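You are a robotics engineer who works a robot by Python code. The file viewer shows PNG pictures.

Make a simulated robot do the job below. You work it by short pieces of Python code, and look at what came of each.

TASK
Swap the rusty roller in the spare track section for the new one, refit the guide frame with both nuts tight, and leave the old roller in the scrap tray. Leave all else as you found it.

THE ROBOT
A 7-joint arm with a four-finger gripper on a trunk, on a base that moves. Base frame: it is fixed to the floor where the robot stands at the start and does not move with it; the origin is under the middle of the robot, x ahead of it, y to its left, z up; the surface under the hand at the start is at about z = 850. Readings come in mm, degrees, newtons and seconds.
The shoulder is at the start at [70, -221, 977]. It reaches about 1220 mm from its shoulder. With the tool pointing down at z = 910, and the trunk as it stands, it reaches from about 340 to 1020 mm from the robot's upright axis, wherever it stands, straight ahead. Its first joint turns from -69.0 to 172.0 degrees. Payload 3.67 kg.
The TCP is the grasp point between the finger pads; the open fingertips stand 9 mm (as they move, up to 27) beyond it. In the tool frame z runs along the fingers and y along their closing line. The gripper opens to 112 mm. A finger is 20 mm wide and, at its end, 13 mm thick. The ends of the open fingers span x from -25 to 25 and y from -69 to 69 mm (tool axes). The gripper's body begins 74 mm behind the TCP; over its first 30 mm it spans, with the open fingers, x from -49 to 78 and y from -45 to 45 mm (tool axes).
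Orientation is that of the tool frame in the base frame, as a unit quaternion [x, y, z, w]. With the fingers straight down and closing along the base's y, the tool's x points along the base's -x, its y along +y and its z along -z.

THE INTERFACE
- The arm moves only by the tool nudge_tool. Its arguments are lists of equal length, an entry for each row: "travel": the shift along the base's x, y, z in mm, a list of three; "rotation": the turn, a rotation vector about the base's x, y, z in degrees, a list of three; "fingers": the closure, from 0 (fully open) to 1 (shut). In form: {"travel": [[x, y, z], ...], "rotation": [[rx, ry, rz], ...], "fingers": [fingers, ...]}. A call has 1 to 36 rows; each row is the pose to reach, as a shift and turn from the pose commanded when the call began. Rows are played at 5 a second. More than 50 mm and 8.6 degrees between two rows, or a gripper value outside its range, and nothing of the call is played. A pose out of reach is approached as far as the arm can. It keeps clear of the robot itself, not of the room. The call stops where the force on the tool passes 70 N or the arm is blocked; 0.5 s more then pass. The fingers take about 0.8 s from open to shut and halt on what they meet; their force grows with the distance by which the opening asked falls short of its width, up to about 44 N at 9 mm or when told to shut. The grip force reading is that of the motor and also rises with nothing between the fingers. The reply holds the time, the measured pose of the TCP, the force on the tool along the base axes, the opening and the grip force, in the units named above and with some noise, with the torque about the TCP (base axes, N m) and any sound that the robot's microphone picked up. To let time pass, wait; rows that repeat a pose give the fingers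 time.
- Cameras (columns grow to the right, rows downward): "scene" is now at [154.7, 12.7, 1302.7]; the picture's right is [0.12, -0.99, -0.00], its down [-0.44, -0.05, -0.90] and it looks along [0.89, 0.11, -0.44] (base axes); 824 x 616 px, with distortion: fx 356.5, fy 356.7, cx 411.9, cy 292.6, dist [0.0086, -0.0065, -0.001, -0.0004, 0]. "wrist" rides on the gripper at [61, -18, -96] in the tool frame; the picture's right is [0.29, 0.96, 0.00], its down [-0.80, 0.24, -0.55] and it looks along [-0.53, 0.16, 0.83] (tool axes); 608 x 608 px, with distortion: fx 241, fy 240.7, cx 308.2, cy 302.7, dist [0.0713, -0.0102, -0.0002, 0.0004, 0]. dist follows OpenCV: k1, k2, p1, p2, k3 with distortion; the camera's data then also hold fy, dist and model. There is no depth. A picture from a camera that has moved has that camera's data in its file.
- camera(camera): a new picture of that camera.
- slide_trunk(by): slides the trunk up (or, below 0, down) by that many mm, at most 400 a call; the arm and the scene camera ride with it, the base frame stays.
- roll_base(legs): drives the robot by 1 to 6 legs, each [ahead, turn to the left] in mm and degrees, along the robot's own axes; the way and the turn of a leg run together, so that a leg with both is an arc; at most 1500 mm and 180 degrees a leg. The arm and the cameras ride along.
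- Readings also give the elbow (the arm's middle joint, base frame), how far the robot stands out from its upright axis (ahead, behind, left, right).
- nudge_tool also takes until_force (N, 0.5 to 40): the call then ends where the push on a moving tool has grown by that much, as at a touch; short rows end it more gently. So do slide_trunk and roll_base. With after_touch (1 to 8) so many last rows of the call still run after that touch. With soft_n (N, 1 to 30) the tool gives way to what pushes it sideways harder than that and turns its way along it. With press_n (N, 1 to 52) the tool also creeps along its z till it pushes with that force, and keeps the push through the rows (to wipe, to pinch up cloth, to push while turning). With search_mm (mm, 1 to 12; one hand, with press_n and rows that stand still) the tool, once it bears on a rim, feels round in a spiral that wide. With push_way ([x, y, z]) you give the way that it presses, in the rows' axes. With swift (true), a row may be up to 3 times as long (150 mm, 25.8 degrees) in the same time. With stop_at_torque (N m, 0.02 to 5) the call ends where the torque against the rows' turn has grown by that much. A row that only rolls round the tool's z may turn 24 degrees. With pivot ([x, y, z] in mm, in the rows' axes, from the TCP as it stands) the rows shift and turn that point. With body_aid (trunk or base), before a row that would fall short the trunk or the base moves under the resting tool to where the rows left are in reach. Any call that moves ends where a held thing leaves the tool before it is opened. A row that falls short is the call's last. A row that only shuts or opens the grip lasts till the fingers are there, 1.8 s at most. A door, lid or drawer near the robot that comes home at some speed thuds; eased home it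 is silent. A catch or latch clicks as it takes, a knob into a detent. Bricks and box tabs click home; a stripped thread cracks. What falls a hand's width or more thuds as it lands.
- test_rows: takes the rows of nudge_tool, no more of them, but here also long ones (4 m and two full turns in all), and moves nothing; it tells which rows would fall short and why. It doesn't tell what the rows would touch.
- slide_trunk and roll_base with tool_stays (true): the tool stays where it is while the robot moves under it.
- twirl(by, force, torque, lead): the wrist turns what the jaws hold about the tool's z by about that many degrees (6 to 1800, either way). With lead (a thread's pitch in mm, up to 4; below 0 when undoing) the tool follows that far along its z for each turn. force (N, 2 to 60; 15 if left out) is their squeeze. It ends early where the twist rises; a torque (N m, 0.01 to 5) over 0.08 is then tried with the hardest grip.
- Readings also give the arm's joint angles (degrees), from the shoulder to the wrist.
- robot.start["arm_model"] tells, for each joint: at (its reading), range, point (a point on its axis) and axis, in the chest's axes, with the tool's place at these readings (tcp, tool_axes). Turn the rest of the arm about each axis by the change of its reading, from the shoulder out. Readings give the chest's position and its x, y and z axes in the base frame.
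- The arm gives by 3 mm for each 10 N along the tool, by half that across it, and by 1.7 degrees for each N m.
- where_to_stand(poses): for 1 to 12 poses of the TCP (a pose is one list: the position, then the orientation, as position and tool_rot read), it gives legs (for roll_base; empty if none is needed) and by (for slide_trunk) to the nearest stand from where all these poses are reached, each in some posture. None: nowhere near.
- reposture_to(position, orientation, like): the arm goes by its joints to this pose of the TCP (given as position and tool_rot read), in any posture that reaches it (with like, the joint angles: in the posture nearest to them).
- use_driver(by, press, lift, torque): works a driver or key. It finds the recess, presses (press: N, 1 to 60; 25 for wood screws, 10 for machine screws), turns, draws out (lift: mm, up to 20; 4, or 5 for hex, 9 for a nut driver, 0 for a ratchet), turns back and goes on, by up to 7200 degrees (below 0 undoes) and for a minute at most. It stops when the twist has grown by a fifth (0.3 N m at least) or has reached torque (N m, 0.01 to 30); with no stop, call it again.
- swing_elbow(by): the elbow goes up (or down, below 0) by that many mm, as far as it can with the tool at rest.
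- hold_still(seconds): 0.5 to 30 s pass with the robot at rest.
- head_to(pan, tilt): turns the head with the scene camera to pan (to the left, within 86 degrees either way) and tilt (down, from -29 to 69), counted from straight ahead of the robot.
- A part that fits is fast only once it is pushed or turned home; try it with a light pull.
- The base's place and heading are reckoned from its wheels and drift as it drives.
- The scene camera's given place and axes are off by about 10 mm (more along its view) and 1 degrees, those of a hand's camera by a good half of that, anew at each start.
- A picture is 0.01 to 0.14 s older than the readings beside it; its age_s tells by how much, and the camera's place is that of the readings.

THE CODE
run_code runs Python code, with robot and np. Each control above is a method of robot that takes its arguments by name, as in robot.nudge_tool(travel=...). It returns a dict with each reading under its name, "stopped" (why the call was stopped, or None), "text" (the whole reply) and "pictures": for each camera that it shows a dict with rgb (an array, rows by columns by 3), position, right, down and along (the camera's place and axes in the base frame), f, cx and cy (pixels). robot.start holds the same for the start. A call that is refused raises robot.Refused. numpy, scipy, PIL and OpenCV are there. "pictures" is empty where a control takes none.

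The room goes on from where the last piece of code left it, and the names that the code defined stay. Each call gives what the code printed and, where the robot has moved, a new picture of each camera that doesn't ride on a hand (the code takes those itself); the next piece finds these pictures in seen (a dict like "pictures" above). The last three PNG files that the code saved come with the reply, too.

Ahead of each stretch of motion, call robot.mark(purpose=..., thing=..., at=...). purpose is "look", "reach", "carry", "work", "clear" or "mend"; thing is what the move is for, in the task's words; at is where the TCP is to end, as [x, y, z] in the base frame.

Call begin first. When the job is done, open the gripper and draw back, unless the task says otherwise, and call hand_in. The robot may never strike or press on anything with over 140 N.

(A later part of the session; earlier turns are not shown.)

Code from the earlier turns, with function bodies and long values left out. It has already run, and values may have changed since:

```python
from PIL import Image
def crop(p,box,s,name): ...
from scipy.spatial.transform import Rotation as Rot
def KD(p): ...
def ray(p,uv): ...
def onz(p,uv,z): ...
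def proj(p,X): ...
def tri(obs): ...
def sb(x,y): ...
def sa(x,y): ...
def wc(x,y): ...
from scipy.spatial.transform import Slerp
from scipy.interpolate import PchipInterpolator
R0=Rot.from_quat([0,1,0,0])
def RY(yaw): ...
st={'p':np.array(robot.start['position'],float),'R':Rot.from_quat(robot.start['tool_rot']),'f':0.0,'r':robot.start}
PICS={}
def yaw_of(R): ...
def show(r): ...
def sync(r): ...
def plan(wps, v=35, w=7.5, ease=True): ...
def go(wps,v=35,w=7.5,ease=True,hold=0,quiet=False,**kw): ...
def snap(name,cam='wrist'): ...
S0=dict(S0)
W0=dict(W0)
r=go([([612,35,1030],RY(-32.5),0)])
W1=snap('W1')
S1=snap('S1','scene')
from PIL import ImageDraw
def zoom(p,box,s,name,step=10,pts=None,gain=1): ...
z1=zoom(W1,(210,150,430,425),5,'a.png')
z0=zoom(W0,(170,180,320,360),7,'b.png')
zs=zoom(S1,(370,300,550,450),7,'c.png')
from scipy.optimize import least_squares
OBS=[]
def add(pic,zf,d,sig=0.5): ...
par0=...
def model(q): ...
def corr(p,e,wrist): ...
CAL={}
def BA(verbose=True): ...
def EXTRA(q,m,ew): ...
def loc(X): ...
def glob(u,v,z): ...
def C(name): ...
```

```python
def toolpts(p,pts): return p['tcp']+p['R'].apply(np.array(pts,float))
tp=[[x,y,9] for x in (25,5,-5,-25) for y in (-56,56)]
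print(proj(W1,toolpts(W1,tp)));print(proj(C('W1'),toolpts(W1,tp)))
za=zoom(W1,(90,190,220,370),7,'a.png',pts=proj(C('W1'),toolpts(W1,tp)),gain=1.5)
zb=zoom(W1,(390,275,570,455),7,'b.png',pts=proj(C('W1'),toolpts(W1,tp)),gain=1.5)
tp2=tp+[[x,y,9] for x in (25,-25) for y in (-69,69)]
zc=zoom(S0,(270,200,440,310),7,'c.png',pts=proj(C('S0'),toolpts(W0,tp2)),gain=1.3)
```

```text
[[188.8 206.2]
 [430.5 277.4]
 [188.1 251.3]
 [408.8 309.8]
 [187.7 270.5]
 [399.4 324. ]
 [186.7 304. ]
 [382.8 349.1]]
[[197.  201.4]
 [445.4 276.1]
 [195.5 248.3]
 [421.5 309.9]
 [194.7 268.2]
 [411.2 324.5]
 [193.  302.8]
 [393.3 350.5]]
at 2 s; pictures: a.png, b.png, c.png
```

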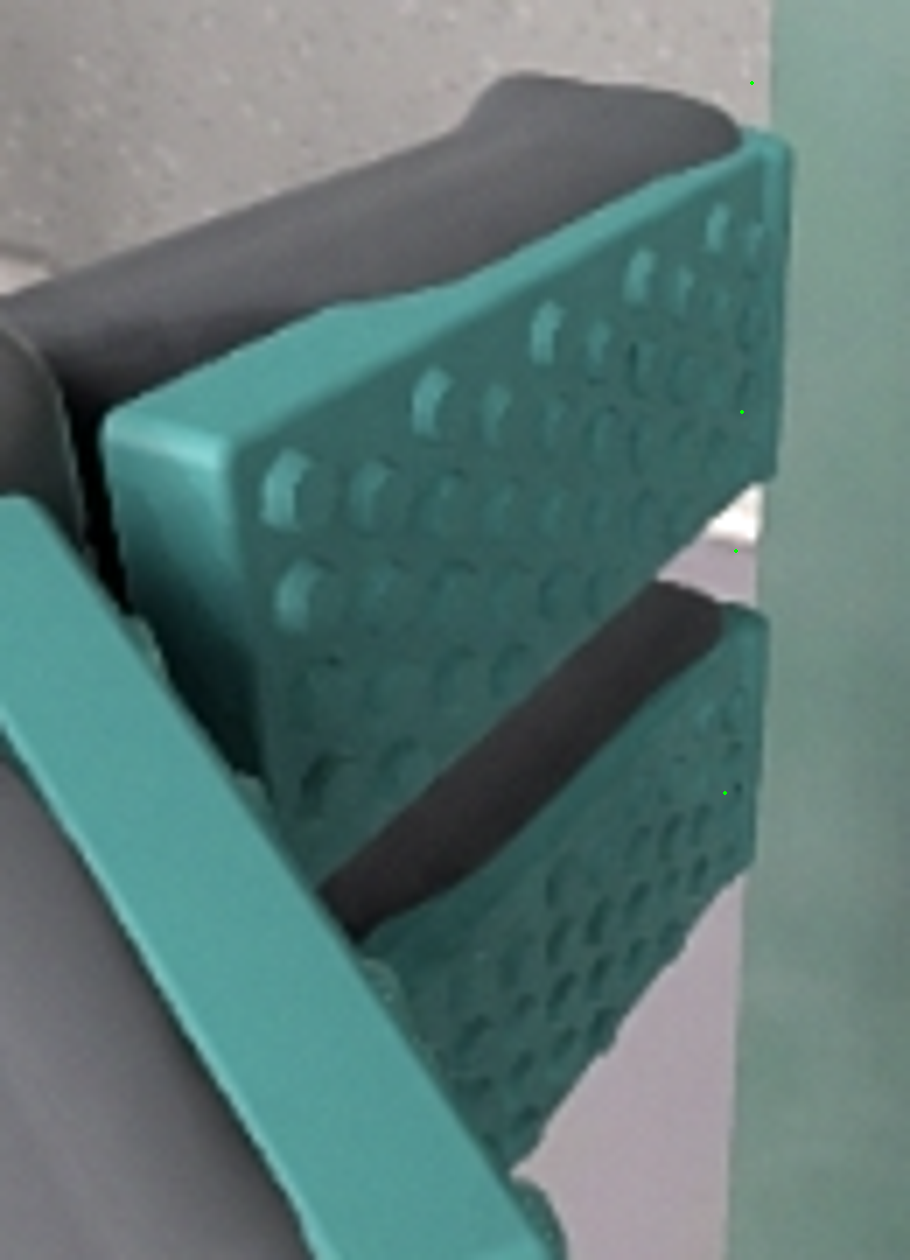

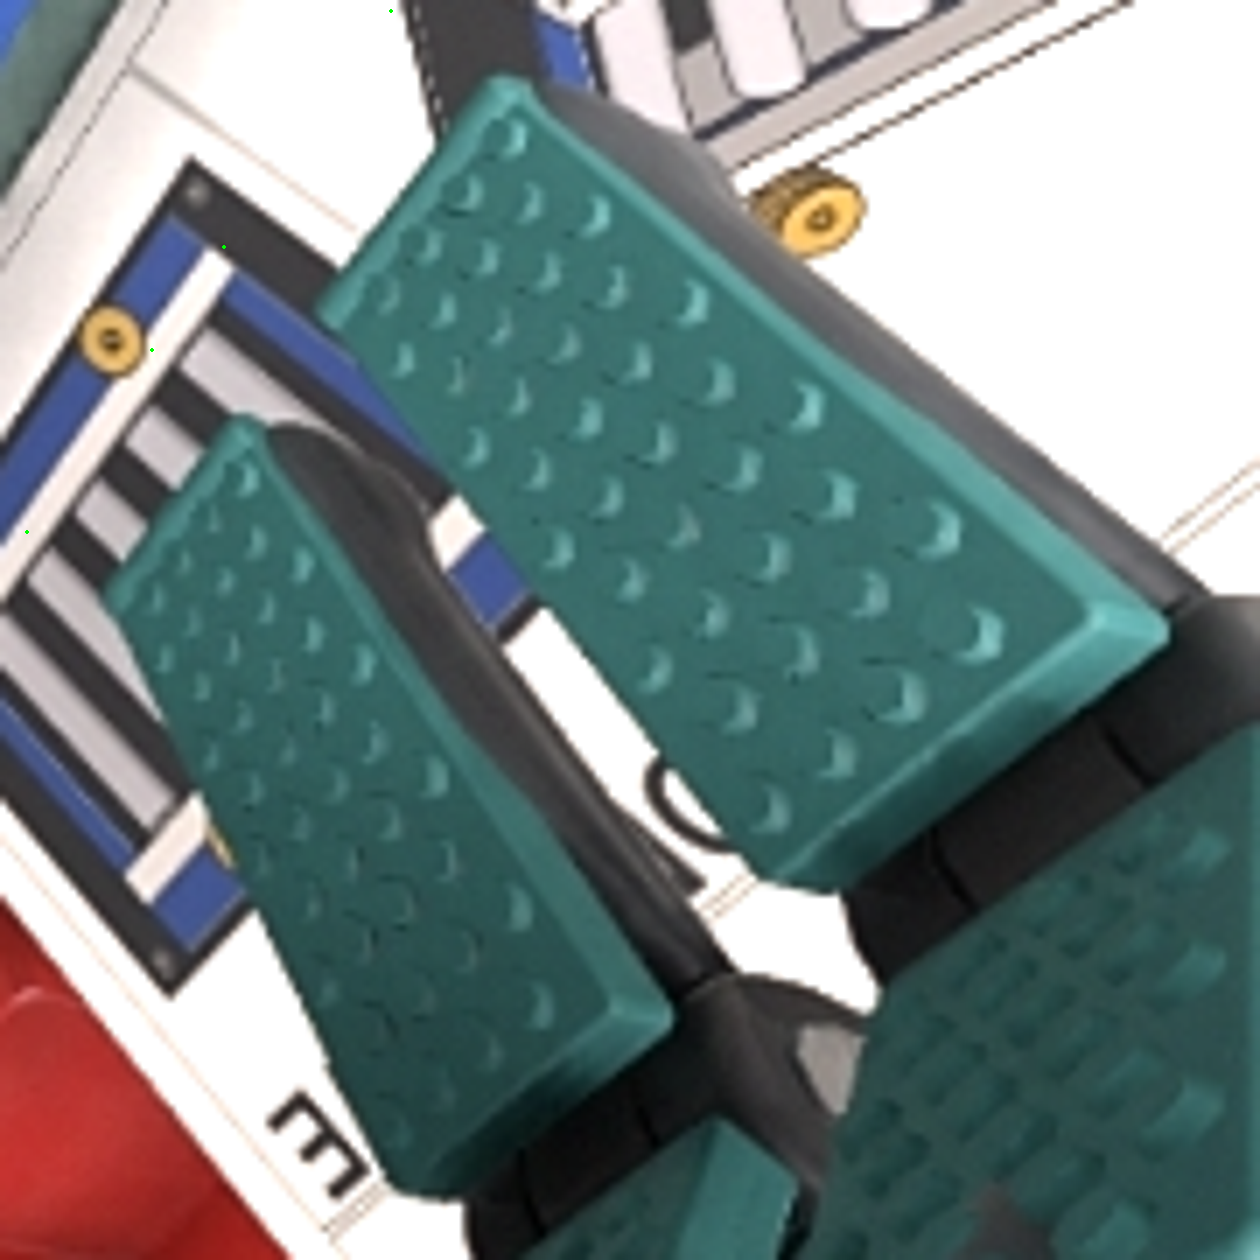

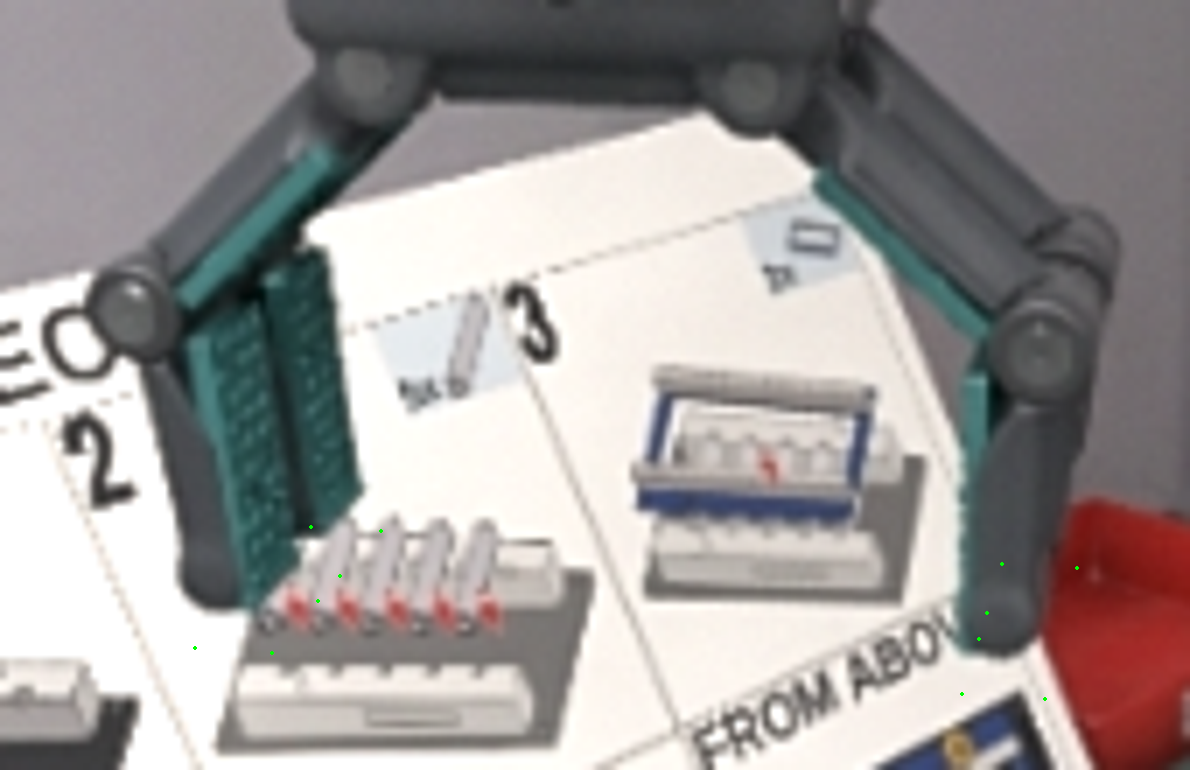

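```python
par0=dict(cx=703,cy=0,th=-32,zf=890,L=105,Wd=75,ro=56,ri=45,zr=908,su=118,sv=72,zs=857,zb=856,bi=45,xo=24.5,xi=5,hy=56,tz=9)
FW=[((1,'xo',-1),za(785,145)),((1,'xi',-1),za(772,478)),((-1,'xi',-1),za(765,617)),((-1,'xo',-1),za(752,868)),((1,'xo',1),zb(492,82)),((1,'xi',1),zb(320,315)),((-1,'xi',1),zb(238,420)),((-1,'xo',1),zb(108,598))]
FS=[((1,'xo',1),zc(247,608)),((-1,'xo',1),zc(362,492)),((1,'xo',-1),zc(962,650))]
def EXTRA(q,m,ew,es=None):
    f=lambda L:[[s*q[k],t*q['hy'],q['tz']] for (s,k,t),_ in L]
    r=list(((proj(corr(W1,ew,0),toolpts(W1,f(FW)))-np.array([uv for _,uv in FW]))/0.8).ravel())
    r+=list(((proj(corr(S0,ES[0],0),toolpts(W0,f(FS)))-np.array([uv for _,uv in FS]))/1.0).ravel())
    r+=[(q['xo']-24.5)/1,(q['xi']-5)/1,(q['hy']-56)/1,(q['tz']-9)/1]
    return r
ES=[np.zeros(6)]
def BA(verbose=True):
    names=list(par0); free=sorted({k for _,k,_,_ in OBS if k not in model(par0)})
    pics=sorted({p for p,_,_,_ in OBS})
    x0=[par0[n] for n in names]+[0]*12
    for k in free:
        o=[(PICS[p],uv) for p,kk,uv,_ in OBS if kk==k]
        x0+=list(CAL['m'][k] if k in CAL['m'] else tri(o)[0] if len(o)>1 else onz(o[0][0],o[0][1],880))
    x0+=[0]*(6*len(pics))
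    n=len(names)
    def unpack(x):
        q=dict(zip(names,x[:n]));m=model(q)
        for i,k in enumerate(free): m[k]=x[n+12+3*i:n+15+3*i]
        pe=x[n+12+3*len(free):].reshape(-1,6)
        return q,m,x[n:n+6],x[n+6:n+12],pe
    def res(x):
        q,m,ew,es,pe=unpack(x);r=[];ES[0]=es
        for i,p in enumerate(pics):
            cam=corr(corr(PICS[p],ew if p[0]=='W' else es,0),pe[i],0)
            o=[(k,uv,s) for pp,k,uv,s in OBS if pp==p]
            r+=list(((proj(cam,[m[k] for k,_,_ in o])-np.array([uv for _,uv,_ in o]))/np.array([s for _,_,s in o])[:,None]).ravel())
        r+=list(ew/np.array([3.5,3.5,4.5,.4,.4,.4]))+list(es/np.array([6,6,10,.7,.7,.7]))+list((pe/np.array([.4,.4,.4,.07,.07,.07])).ravel())
        r+=EXTRA(q,m,ew)
        return np.array(r)
    s=least_squares(res,np.array(x0,float),loss='soft_l1',f_scale=2,x_scale='jac')
    q,m,ew,es,pe=unpack(s.x); sd=np.sqrt(np.diag(np.linalg.pinv(s.jac.T@s.jac)))
    CAL.update(q=q,m=m,ew=ew,es=es,pe=dict(zip(pics,pe)),fun=s.fun)
    if verbose:
        print('cost',s.cost,len(s.fun));print({k:(round(float(v),1),round(float(e),1)) for (k,v),e in zip(q.items(),sd)})
        print('ew',np.round(ew,2).tolist(),np.round(sd[n:n+6],2).tolist(),'es',np.round(es,2).tolist())
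        for i,k in enumerate(free): print(k,m[k],sd[n+12+3*i:n+15+3*i],'loc',loc(m[k]))
        i=0
        for p in pics:
            for pp,k,uv,sg in OBS:
                if pp==p:
                    e=s.fun[i:i+2]*sg;i+=2
                    if np.abs(e).max()>1.2: print('  res',p,k,e)
BA();print(CAL['fun'][-26:])
```

```text
cost 24.511531418141082 164
{'cx': (698.5, 1.3), 'cy': (-1.4, 0.8), 'th': (-31.9, 0.2), 'zf': (893.4, 2.0), 'L': (103.2, 0.7), 'Wd': (74.1, 0.5), 'ro': (56.1, 0.4), 'ri': (45.1, 0.3), 'zr': (910.6, 1.9), 'su': (115.8, 0.8), 'sv': (70.5, 0.5), 'zs': (861.2, 2.2), 'zb': (859.8, 2.2), 'bi': (44.3, 0.4), 'xo': (24.7, 0.3), 'xi': (5.0, 0.2), 'hy': (56.3, 0.6), 'tz': (8.6, 1.0)}
ew [-8.17, -3.49, 7.43, 0.34, -0.29, -0.01] [0.47, 0.65, 1.42, 0.16, 0.18, 0.11] es [1.0, 1.17, 6.99, 0.09, 0.01, -0.21]
hL [875.7 -72.6 859.7] [6.6 2.3 5.1] loc [188.1  33.1 859.7]
hR [ 817.5 -161.2  861.3] [3.7 2.5 3.5] loc [185.5 -72.9 861.3]
nA [617.6 -28.  924.7] [1.1 1.  2.3] loc [-54.6 -65.4 924.7]
nB [776.9  26.4 924.8] [4.1 1.  3.8] loc [ 51.9  64.9 924.8]
  res W1 rLni [1.4 0.1]
[ 0.1  0.6 -0.1 -0.  -0.2  0.5 -0.4 -1.1  0.8 -0.4 -0.5  0.   0.1 -0.2 -0.6  0.3  0.3  0.3 -0.4 -0.1 -1.   0.3  0.2  0.   0.3 -0.4]
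at 2 s; pictures: none, as the robot has not moved
```

```python
robot.mark(purpose='reach',thing='near nut',at=[617.6,-28,942])
r=go([([617.6,-28,968],RY(-32),0.58)],v=25,hold=1)
W2=snap('W2');S2=snap('S2','scene')
m=CAL['m']
z2=zoom(W2,(170,110,520,460),3.6,'a.png',pts=proj(C('W2'),list(m.values())))
zs2=zoom(S2,(400,280,540,420),8,'b.png',pts=proj(C('S2'),list(m.values())))
```

```text
t 3.2 pos [617.5 -26.2 967.1] yaw -32.0 tilt [-0.1  0. ] F [0.1, 0.2, -0.6] T [0.0, 0.0, 0.01] gap 46.9 gf 0.0 stopped None
   j [126.7, 32.6, 71.4, 112.3, 119.4, 81.7, -75.5] elbow [442.3, -472.9, 1236.6] chest [-0.4, 0.3, 977.6] {}
at 3 s; pictures: scene, a.png, b.png
```

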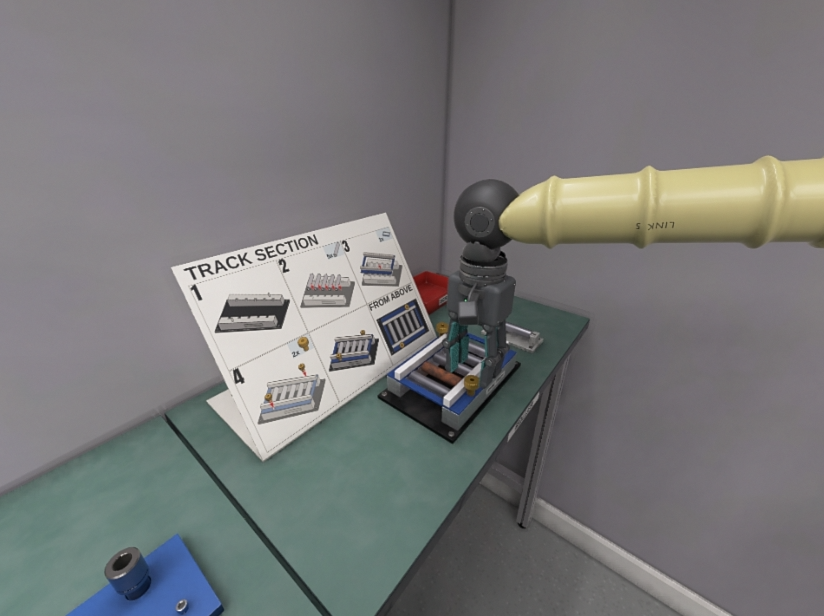

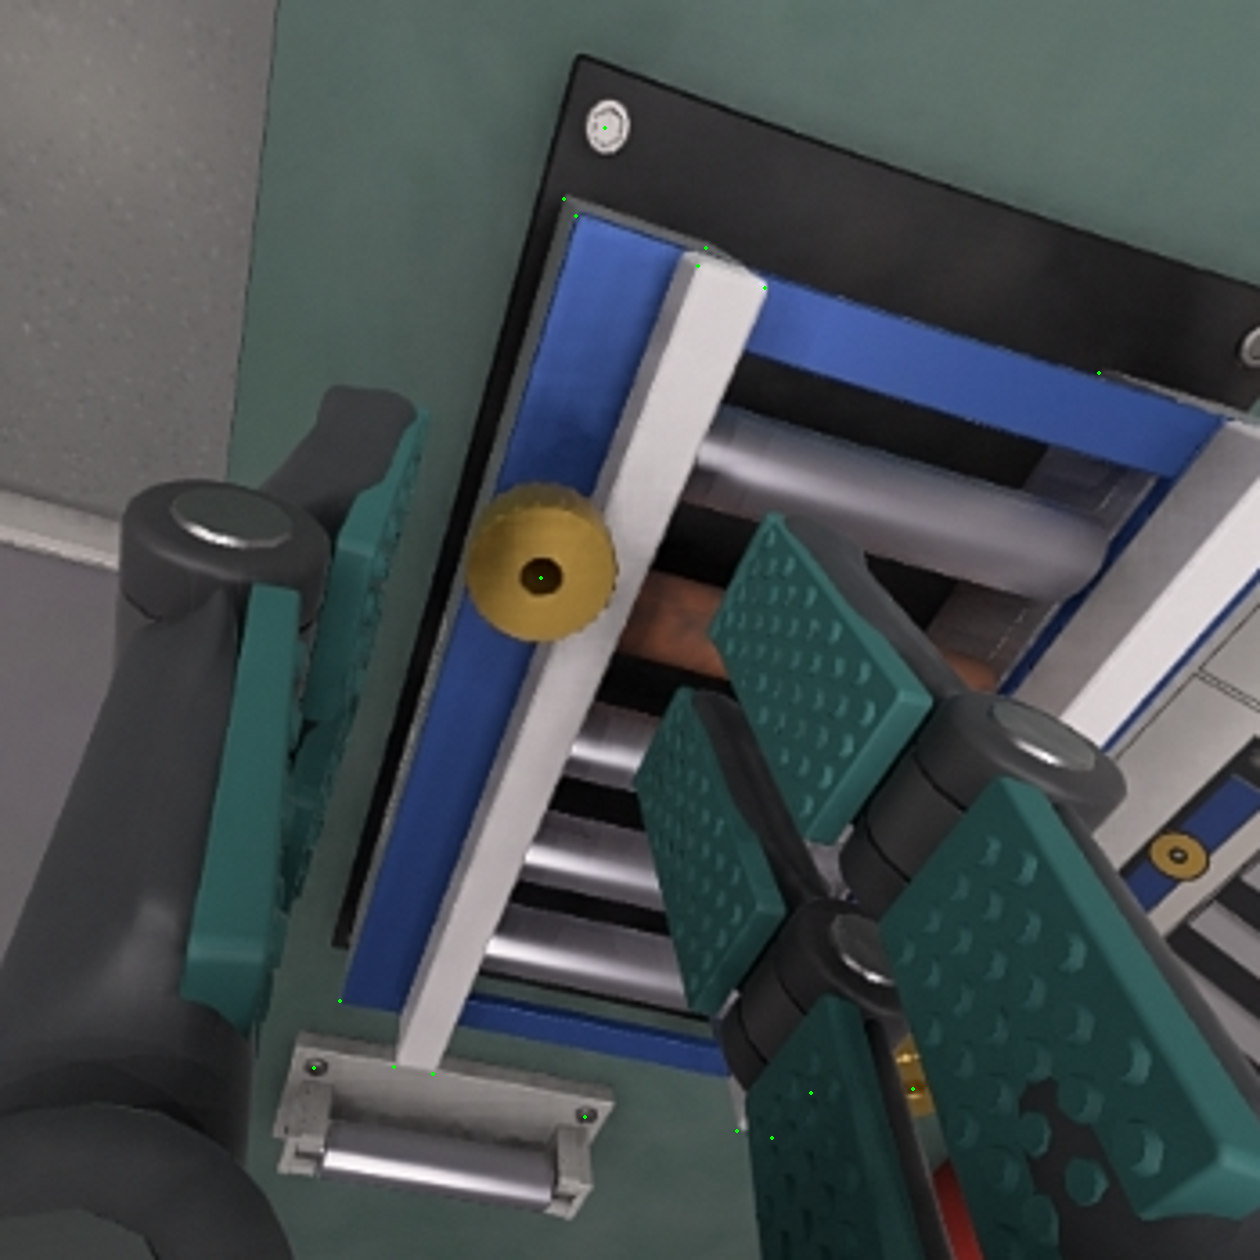

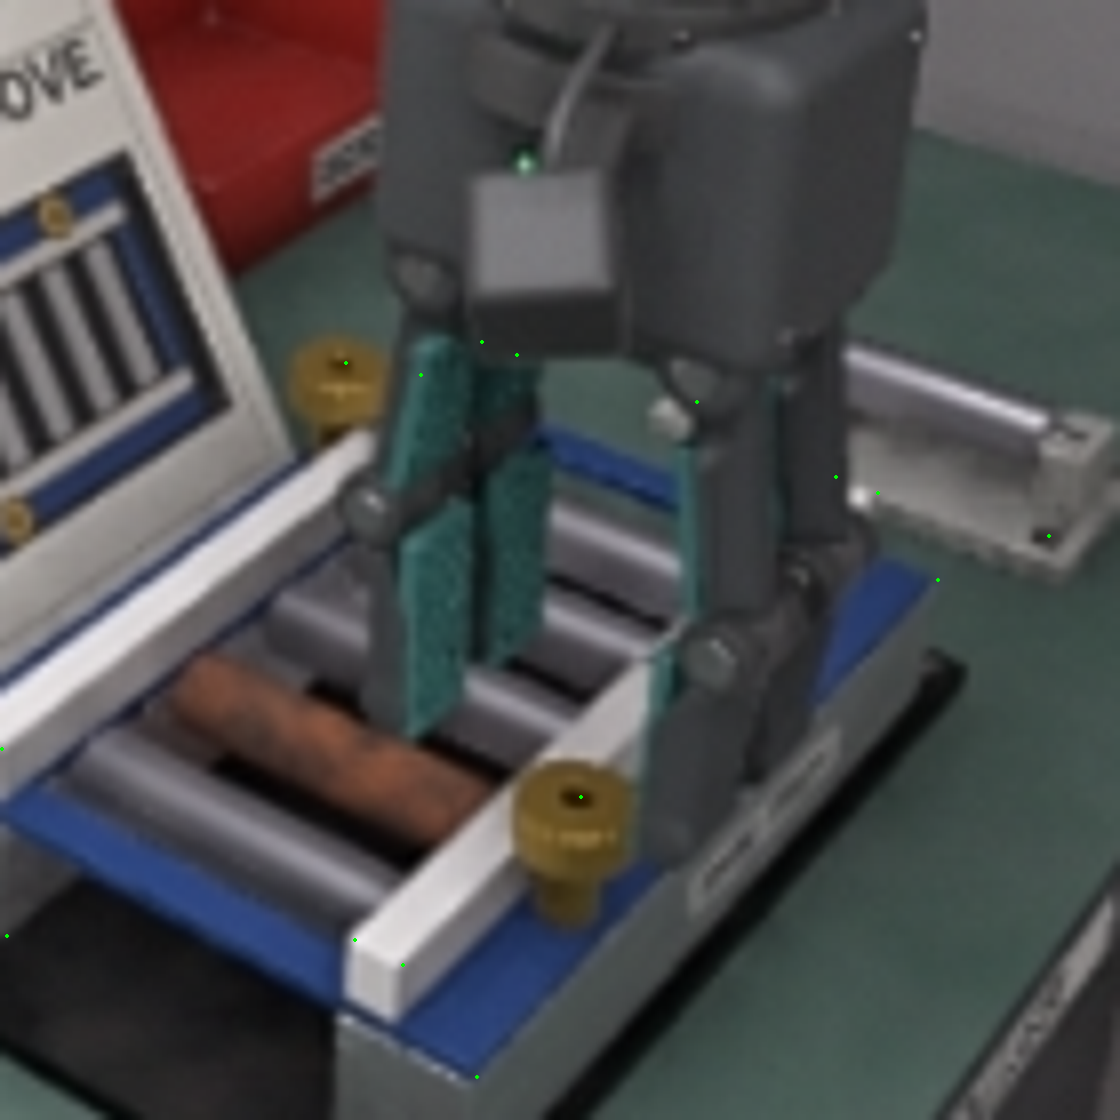

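```python
add('W2',z2,dict(scR=(607,126),fnR=(578,215),ffR=(341,1001),rRno=(699,264),rRni=(768,287),rRfo=(397,1065),rRfi=(437,1072),nA=(541,576),hR=(316,1067),hL=(586,1115),bRo=(565,197),bLi=(1101,372)))
BA()
def ony(p,uv,y):
    o,d=ray(p,uv);Ri=p['R'].inv();o=Ri.apply(o-p['tcp']);d=Ri.apply(d);return o+d*(y-o[1])/d[1]
def onx(p,uv,x):
    o,d=ray(p,uv);Ri=p['R'].inv();o=Ri.apply(o-p['tcp']);d=Ri.apply(d);return o+d*(x-o[0])/d[0]
c=C('W2')
for uv in [(772,513),(708,635),(680,690),(636,780),(912,712),(812,838)]: print(ony(c,z2(*uv),23.5))
print(onx(c,z2(772,513),24.7),onx(c,z2(428,410),24.7))
zn=CAL['m']['nA'][2]
for uv in [(469,570),(615,578),(541,641),(541,508),(520,576),(563,576)]: 
    X=onz(c,z2(*uv),zn);print(X,np.linalg.norm(X-CAL['m']['nA']))
zq=zoom(S1,(455,365,490,405),24,'a.png')
def circ(cen,r,n=24): return [np.array(cen)+[r*np.cos(a),r*np.sin(a),0] for a in np.linspace(0,2*np.pi,n,endpoint=False)]
nA=CAL['m']['nA']
zoom(S1,(455,365,490,405),24,'a.png',pts=proj(C('S1'),circ(nA,12)+circ(nA-[0,0,10],12)+circ([nA[0],nA[1],CAL['q']['zf']],5.5)))
zoom(W2,(285,230,355,300),12,'b.png',pts=proj(C('W2'),circ(nA,12)+circ(nA-[0,0,10],12)))
```

```text
cost 26.24410546991308 194
{'cx': (698.4, 1.0), 'cy': (-1.1, 0.5), 'th': (-31.8, 0.1), 'zf': (893.5, 1.7), 'L': (103.1, 0.5), 'Wd': (74.1, 0.3), 'ro': (56.1, 0.3), 'ri': (45.0, 0.2), 'zr': (910.5, 1.6), 'su': (115.8, 0.6), 'sv': (70.5, 0.3), 'zs': (861.3, 1.8), 'zb': (859.7, 1.8), 'bi': (44.4, 0.3), 'xo': (24.7, 0.3), 'xi': (5.0, 0.2), 'hy': (56.3, 0.6), 'tz': (8.6, 1.0)}
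ew [-8.26, -3.49, 7.45, 0.34, -0.25, -0.0] [0.38, 0.63, 1.4, 0.13, 0.14, 0.11] es [1.26, 1.11, 7.21, 0.08, -0.03, -0.2]
hL [876.3 -72.4 859. ] [4.9 1.5 3.7] loc [188.8  33.2 859. ]
hR [ 817.6 -160.8  861. ] [3.3 2.  3. ] loc [185.5 -72.8 861. ]
nA [617.6 -28.  924.3] [0.9 0.5 1.9] loc [-54.4 -65.5 924.3]
nB [776.8  26.6 924.7] [3.9 0.8 3.6] loc [ 52.   64.9 924.7]
  res W1 rLni [1.3 0.1]
[23.9 23.5 27.4]
[ 3.1 23.5 28.4]
[-7.6 23.5 28.6]
[-26.9  23.5  28.5]
[ 24.1  23.5 -21.9]
[  6.1  23.5 -20.1]
[24.7 22.3 24.7] [ 24.7 -25.9  25.1]
[613.4 -39.3 924.3] 12.084626916403321
[621.2 -16.3 924.3] 12.219157975817748
[629.6 -31.1 924.3] 12.366563947297747
[606.1 -25.2 924.3] 11.833342700064257
[616.6 -31.4 924.3] 3.574818592450175
[618.6 -24.6 924.3] 3.5685534221686788
at 3 s; pictures: a.png, b.png
```

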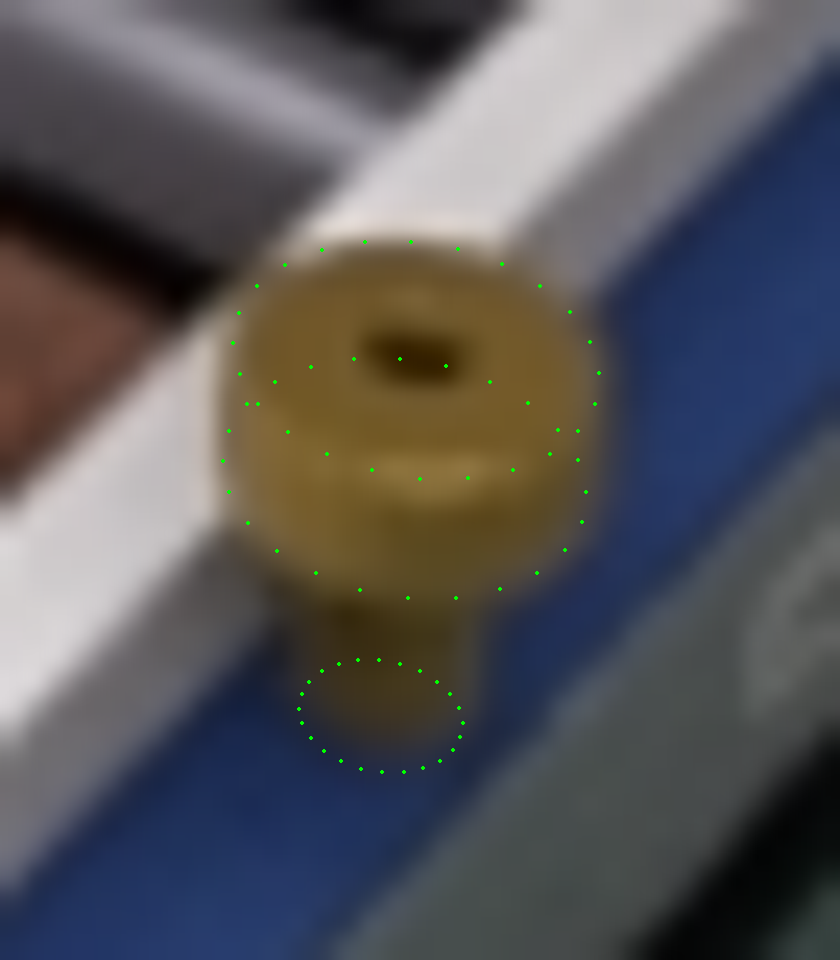

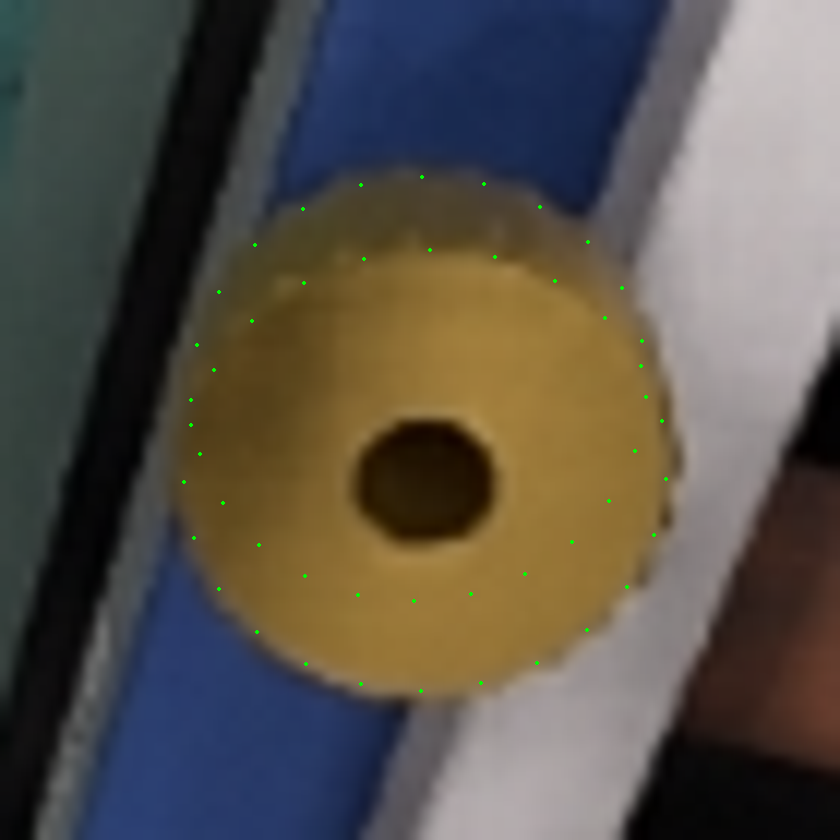

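```python
for n in ['W0','W1','W2']:
    p=PICS[n];print(p['R'].inv().apply(p['position']-p['tcp']))
for i in range(5):
    rr=robot.camera(camera='wrist');p=rr['pictures']['wrist'];print(p['position'],np.round(p['along'],4).tolist(),list(rr.keys()) if i==0 else '')
print(W2['position'])
```

```text
[ 60.3 -18.4 -96.5]
[ 61.  -16.3 -96.1]
[ 60.7 -17.9 -96.9]
[ 556.7   -9.2 1064.1] [0.5325, -0.1461, -0.8337] ['stopped', 'text', 'taken', 'pictures']
[ 556.7   -9.2 1064.1] [0.5325, -0.1461, -0.8337] 
[ 556.7   -9.2 1064.1] [0.5325, -0.1461, -0.8337] 
[ 556.7   -9.2 1064.1] [0.5325, -0.1461, -0.8337] 
[ 556.7   -9.2 1064.1] [0.5325, -0.1461, -0.8337] 
[ 556.7   -9.2 1064.1]
at 3 s; pictures: none, as the robot has not moved
```

```python
MOUNT=np.array([60.7,-17.8,-96.4])
Bw=np.array([W0['R'].inv().apply(W0[k]) for k in ('right','down','along')]).T
print(np.round(Bw.T,4).tolist())
def fixtool(p):
    B=np.array([p['right'],p['down'],p['along']]).T
    p['R']=Rot.from_matrix(B@np.linalg.inv(Bw)); p['tcp_read']=p['tcp']; p['tcp']=p['position']-p['R'].apply(MOUNT)
for n in ['W0','W1','W2']: fixtool(PICS[n]);print(PICS[n]['tcp'],PICS[n]['tcp_read'],yaw_of(PICS[n]['R']))
_snap=snap
def snap(name,cam='wrist'):
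    p=_snap(name,cam)
    if cam=='wrist': fixtool(p)
    return p
zd=zoom(W2,(240,200,440,400),6,'a.png',gain=1.3)
```

```text
[[0.2884, 0.9575, 0.0005], [-0.7973, 0.2404, -0.5536], [-0.5301, 0.1593, 0.8328]]
[ 525.6  116.8 1138.2] [ 525.2  117.4 1138.1] 0.0
[ 612.9   35.4 1029.1] [ 612.2   33.9 1029.4] -32.48664144785329
[617.4 -26.3 967.6] [617.5 -26.2 967.1] -32.11113788537881
at 3 s; pictures: a.png
```

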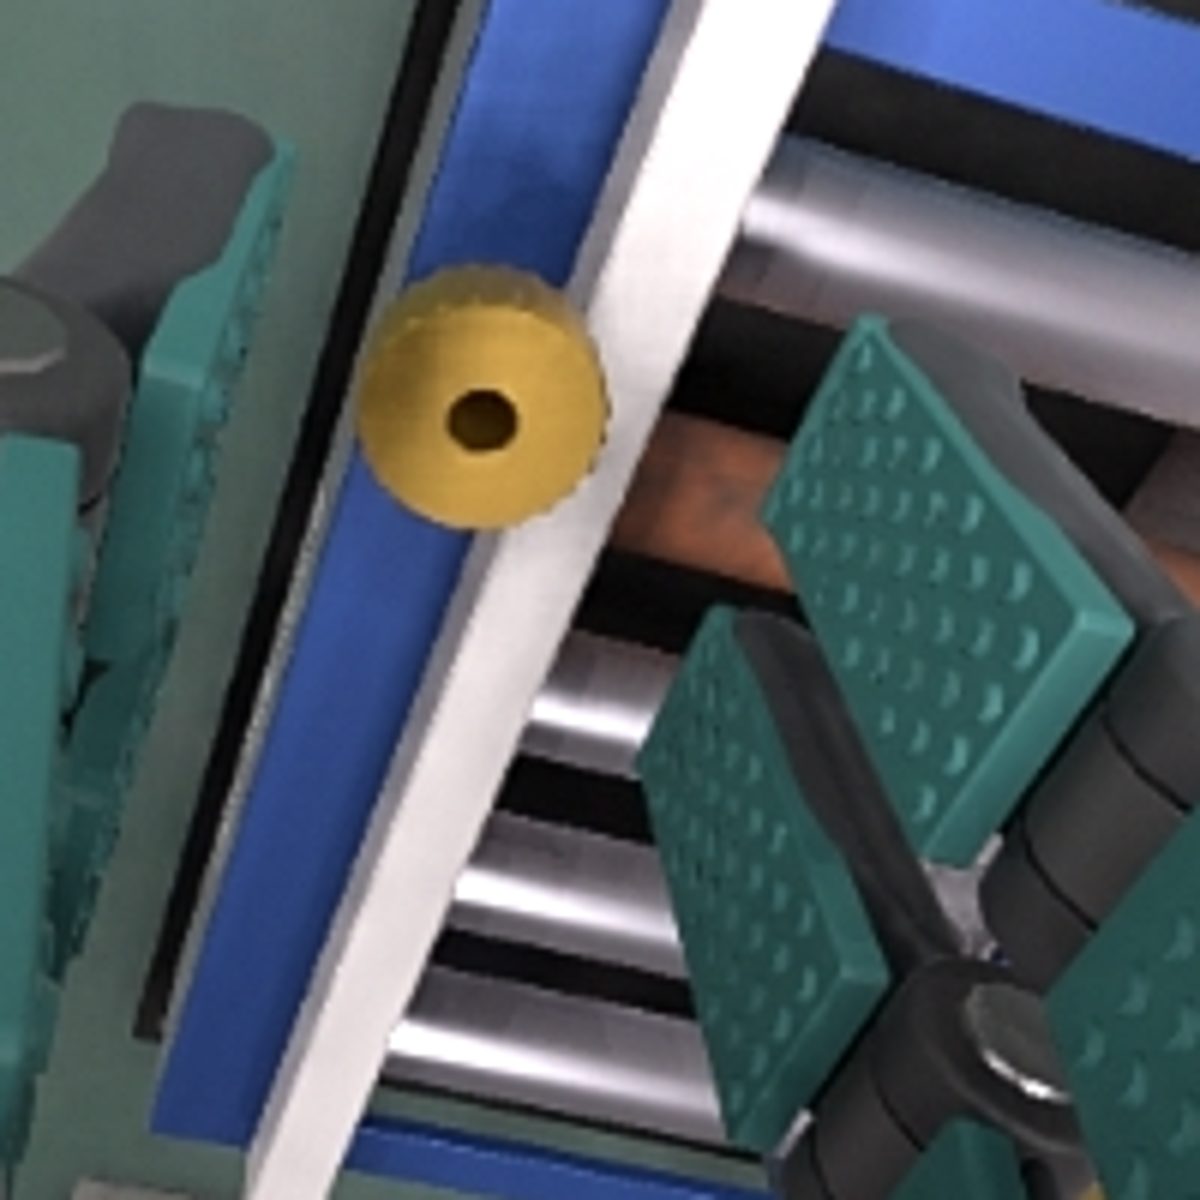

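```python
par0.update(tz2=26,hy2=23.5)
FW2=[((1,'xo',1),zd(868,317)),((1,'xi',1),zd(760,518)),((-1,'xi',1),zd(713,608)),((-1,'xo',1),zd(637,765)),((1,'xo',-1),zd(295,146))]
def EXTRA(q,m,ew,es=None):
    f=lambda L,h='hy',z='tz':[[s*q[k],t*q[h],q[z]] for (s,k,t),_ in L]
    r=list(((proj(corr(W1,ew,0),toolpts(W1,f(FW)))-np.array([uv for _,uv in FW]))/0.7).ravel())
    r+=list(((proj(corr(W2,ew,0),toolpts(W2,f(FW2,'hy2','tz2')))-np.array([uv for _,uv in FW2]))/0.7).ravel())
    r+=list(((proj(corr(S0,ES[0],0),toolpts(W0,f(FS)))-np.array([uv for _,uv in FS]))/1.0).ravel())
    r+=[(q['xo']-24.5)/1,(q['xi']-5)/1,(q['hy']-56)/1,(q['tz']-9)/1,(q['hy']-q['hy2']-32.5)/.3]
    return r
BA();print(CAL['fun'][-37:])
def intool(p,X): return p['R'].inv().apply(np.array(X)-p['tcp'])
print(intool(W2,CAL['m']['nA']))
```

```text
cost 26.313074157424737 205
{'cx': (698.9, 1.0), 'cy': (0.4, 0.5), 'th': (-31.8, 0.1), 'zf': (893.5, 1.6), 'L': (103.2, 0.5), 'Wd': (74.1, 0.3), 'ro': (56.1, 0.3), 'ri': (45.0, 0.2), 'zr': (910.6, 1.5), 'su': (115.8, 0.6), 'sv': (70.5, 0.3), 'zs': (861.4, 1.7), 'zb': (859.8, 1.7), 'bi': (44.3, 0.3), 'xo': (24.8, 0.2), 'xi': (5.0, 0.2), 'hy': (56.5, 0.4), 'tz': (8.5, 1.0), 'tz2': (25.9, 1.1), 'hy2': (24.0, 0.3)}
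ew [-6.75, -3.46, 7.47, 0.3, -0.23, -0.07] [0.34, 0.62, 1.21, 0.12, 0.13, 0.1] es [2.48, 1.6, 7.65, 0.16, -0.19, -0.12]
hL [876.2 -70.5 859.6] [4.9 1.4 3.6] loc [188.1  33.  859.6]
hR [ 817.6 -158.7  861.6] [3.2 2.  2.9] loc [184.8 -72.8 861.6]
nA [618.2 -26.6 924.2] [0.9 0.5 1.9] loc [-54.4 -65.5 924.2]
nB [777.2  28.2 924.9] [3.9 0.8 3.5] loc [ 52.   64.9 924.9]
  res W1 rLni [1.3 0.1]
[ 0.4  0.4 -0.  -0.2 -0.2  0.5 -0.4 -1.4  1.1 -0.4 -0.6  0.1  0.2 -0.1 -0.7  0.5 -1.2 -0.1  0.3  0.   0.8  0.   0.2  0.2  0.1  0.1  0.6  0.4  0.
 -0.1 -0.4  0.1  0.3  0.   0.5 -0.5 -0.1]
[-0.9  0.1 43.4]
at 3 s; pictures: none, as the robot has not moved
```

```python
r=go([([618.2,-27.2,940.8],None,0.68)],v=8,until_force=6,hold=1)
W3=snap('W3');print(W3['tcp'],intool(W3,CAL['m']['nA']))
nA=CAL['m']['nA']
z3=zoom(W3,(220,180,440,400),5,'a.png',pts=proj(C('W3'),circ(nA,12.3)+[nA]))
```

```text
t 5.3 pos [617.7 -27.  939.6] yaw -32.0 tilt [-0.2  0.1] F [-0.8, 0.4, -0.3] T [0.01, -0.03, -0.02] gap 35.8 gf 0.2 stopped None
   j [125.3, 32.6, 70.3, 113.5, 117.6, 79.8, -74.7] elbow [451.5, -474.5, 1231.5] chest [-0.4, 0.1, 977.6] {}
[618.3 -26.7 939.9] [ 0.1 -0.1 15.7]
at 5 s; pictures: scene, a.png
```

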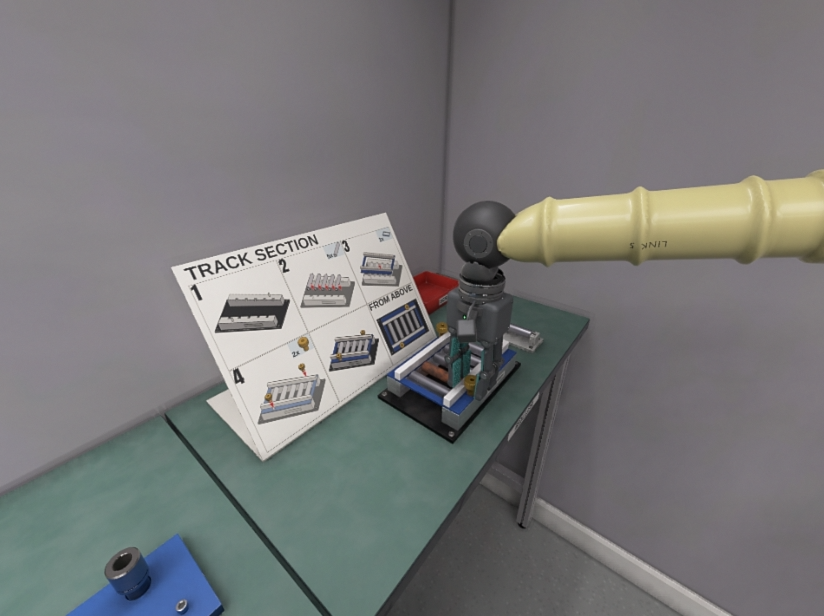

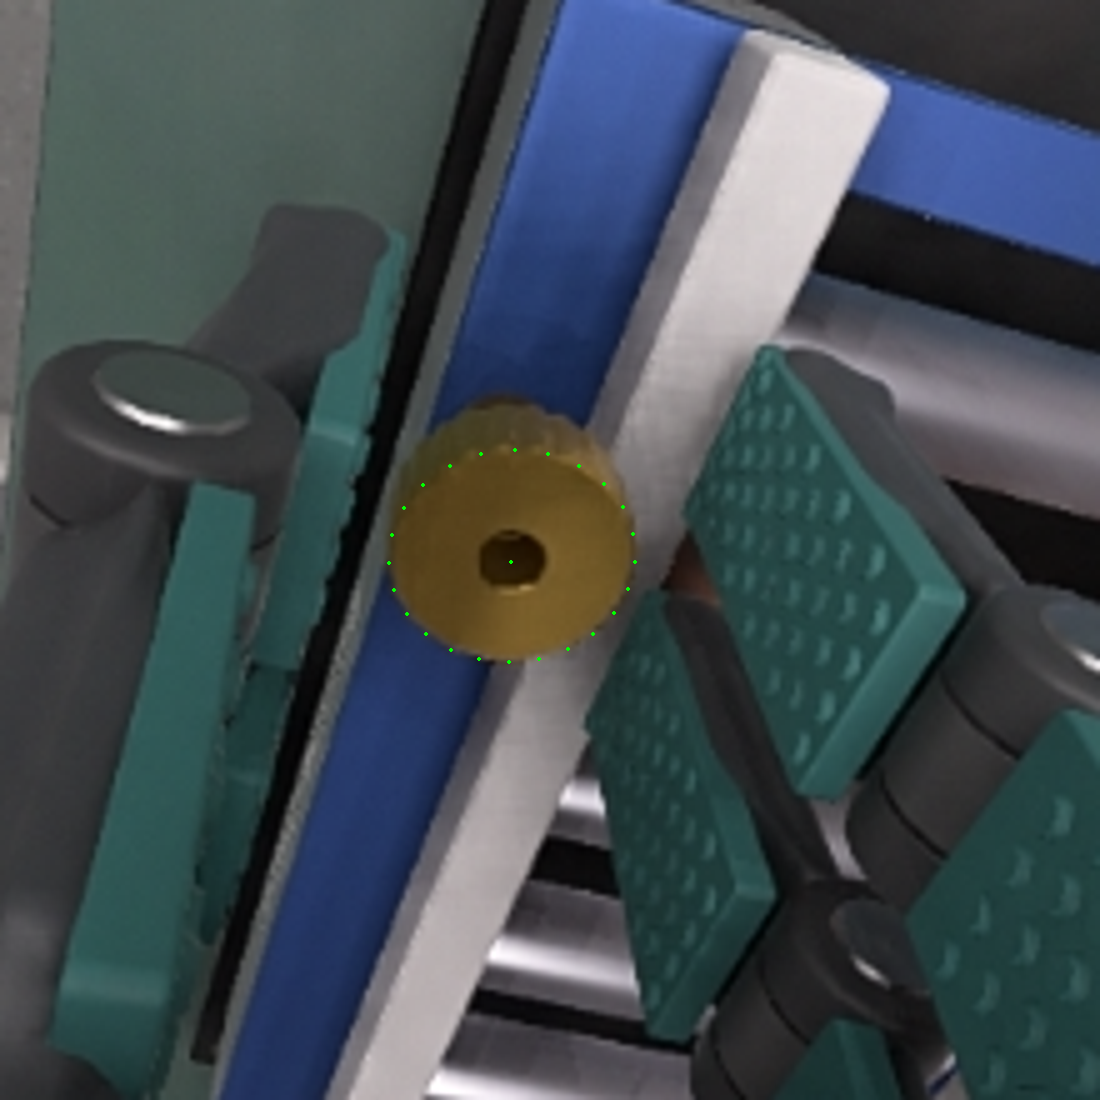

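```python
robot.mark(purpose='work',thing='near nut',at=[618.2,-26.8,946])
r=robot.twirl(by=-540,force=20,torque=1.2,lead=-1.0)
print(r['text']);sync(r);show(r)
W4=snap('W4');print(W4['tcp'],intool(W4,CAL['m']['nA']))
z4=zoom(W4,(160,120,500,460),3.3,'a.png',pts=proj(C('W4'),circ(nA,12.3)+[nA]))
```

```text
t: 44.8
position: [618.8, -28.1, 940.9]
tool_rot: [0.266, 0.964, -0.001, -0.001]
force: [1.6, 0.3, 0.7]
mean force: [-0.14, 0.26, 0.24]
wrist_torque: [-0.02, 0.0, -0.01]
finger_gap: 36.5
grasp_force: 0.0
joint angles: [125.0, 32.6, 70.6, 113.2, 117.5, 80.3, -76.1]
elbow: [452.1, -475.6, 1229.8]
trunk travel left (down, up): [-425.0, 415.0]
robot x, y, heading: [-1.1, -1.7, 0.3]
stands out: [675.0, 280.0, 300.0, 560.0]
chest position: [-0.4, 0.2, 977.6]
chest axes: [[1.0, 0.0, -0.0002], [0.0, 1.0, 0.0004], [0.0002, -0.0004, 1.0]]
head pan, tilt: [7.1, 26.3]
fingers rolled: -540.0
strokes: 4
t 44.8 pos [618.8 -28.1 940.9] yaw -30.9 tilt [-0.1 -0.1] F [1.6, 0.3, 0.7] T [-0.02, 0.0, -0.01] gap 36.5 gf 0.0 stopped None
   j [125.0, 32.6, 70.6, 113.2, 117.5, 80.3, -76.1] elbow [452.1, -475.6, 1229.8] chest [-0.4, 0.2, 977.6] {'mean force': [-0.14, 0.26, 0.24]}
[619.6 -27.2 941.6] [ 1.5 -0.2 17.4]
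at 45 s; pictures: scene, a.png
```

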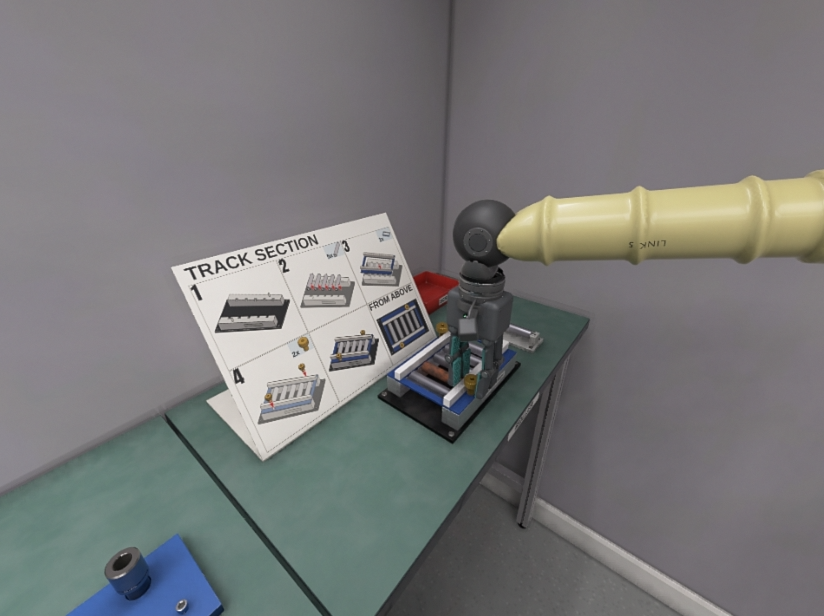

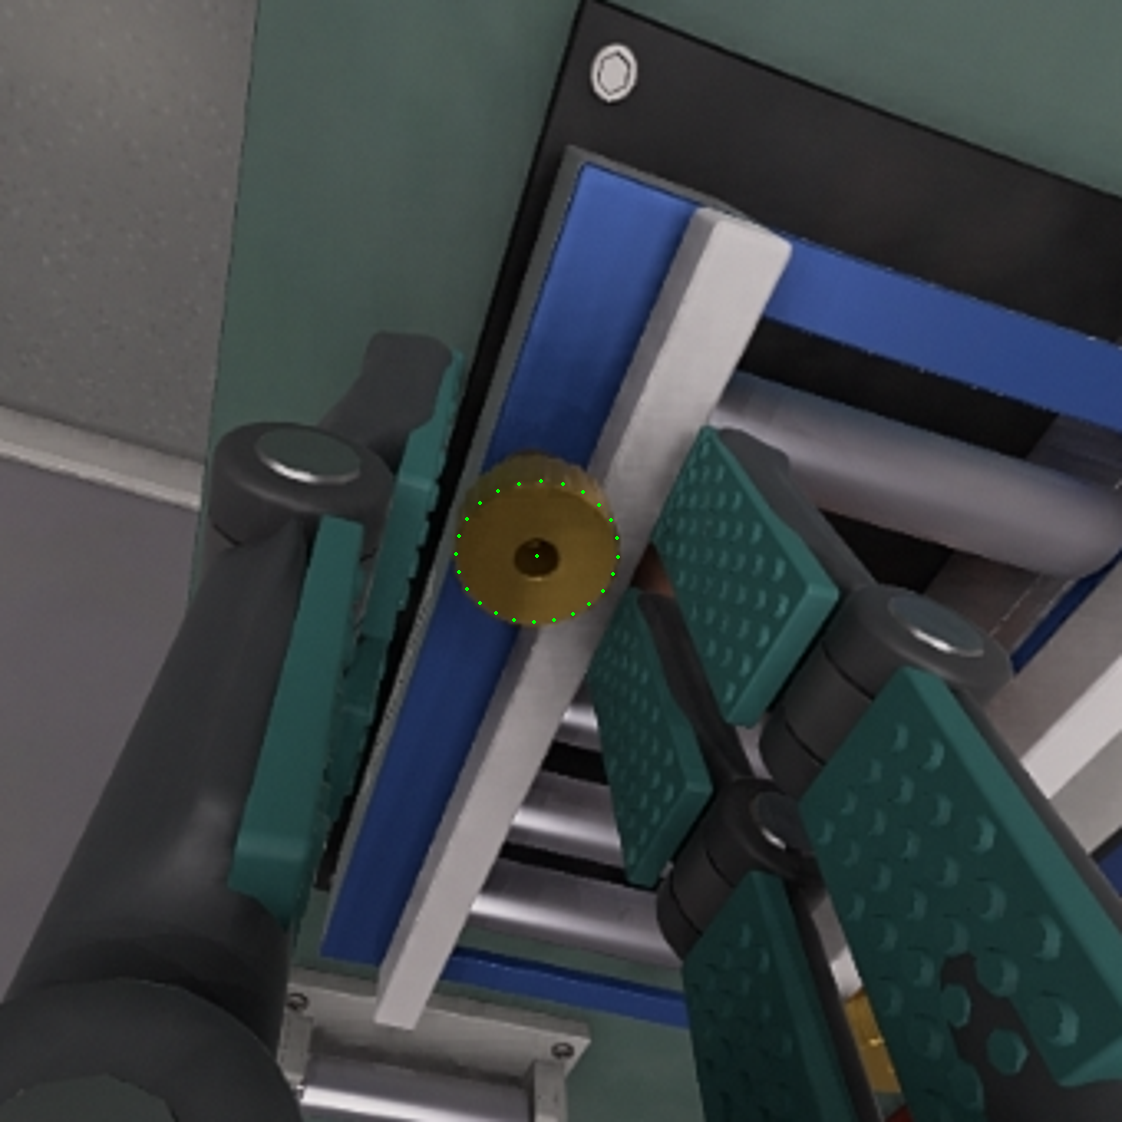

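```python
S4=snap('S4','scene')
a=Image.fromarray(S1['rgb']).crop((457,368,489,404)).resize((512,576),Image.BICUBIC);b=Image.fromarray(S4['rgb']).crop((457,368,489,404)).resize((512,576),Image.BICUBIC)
im=Image.new('RGB',(1024,576));im.paste(a,(0,0));im.paste(b,(512,0));im.save('a.png')
def hole_c(p,uv,rad=9):
    u,v=int(round(uv[0])),int(round(uv[1]));g=p['rgb'][v-rad:v+rad+1,u-rad:u+rad+1,0].astype(float)
    yy,xx=np.mgrid[-rad:rad+1,-rad:rad+1];rr=np.hypot(xx,yy)
    bg=np.median(g[(rr>rad-1.5)&(rr<=rad)]);lo=np.median(g[rr<2.5])
    w=np.clip((bg-g)/(bg-lo),0,1);w[w<.2]=0;w[w>.7]=1;w[rr>rad]=0
    return np.array([u+(w*xx).sum()/w.sum(),v+(w*yy).sum()/w.sum()])
def height_on(p,uv,xy):
    o,d=ray(p,uv);t=((np.array(xy[:2])-o[:2])@d[:2])/(d[:2]@d[:2]);return o+t*d
for n in ['W2','W3','W4']:
    c=C(n);uv=hole_c(c,proj(c,nA)[0]);print(n,uv,height_on(c,uv,nA))
zoom(W4,(285,245,360,320),12,'b.png',pts=proj(C('W4'),circ(nA,12.3)+[nA]),gain=1.5)
zoom(W3,(285,250,360,325),12,'c.png',pts=proj(C('W3'),circ(nA,12.3)+[nA]),gain=1.5)
```

```text
W2 [319.7 269.7] [618.1 -26.7 924.3]
W3 [321.4 291.4] [618.1 -26.8 923.6]
W4 [322.  288.6] [618.1 -26.8 924.9]
at 45 s; pictures: a.png, b.png, c.png
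```

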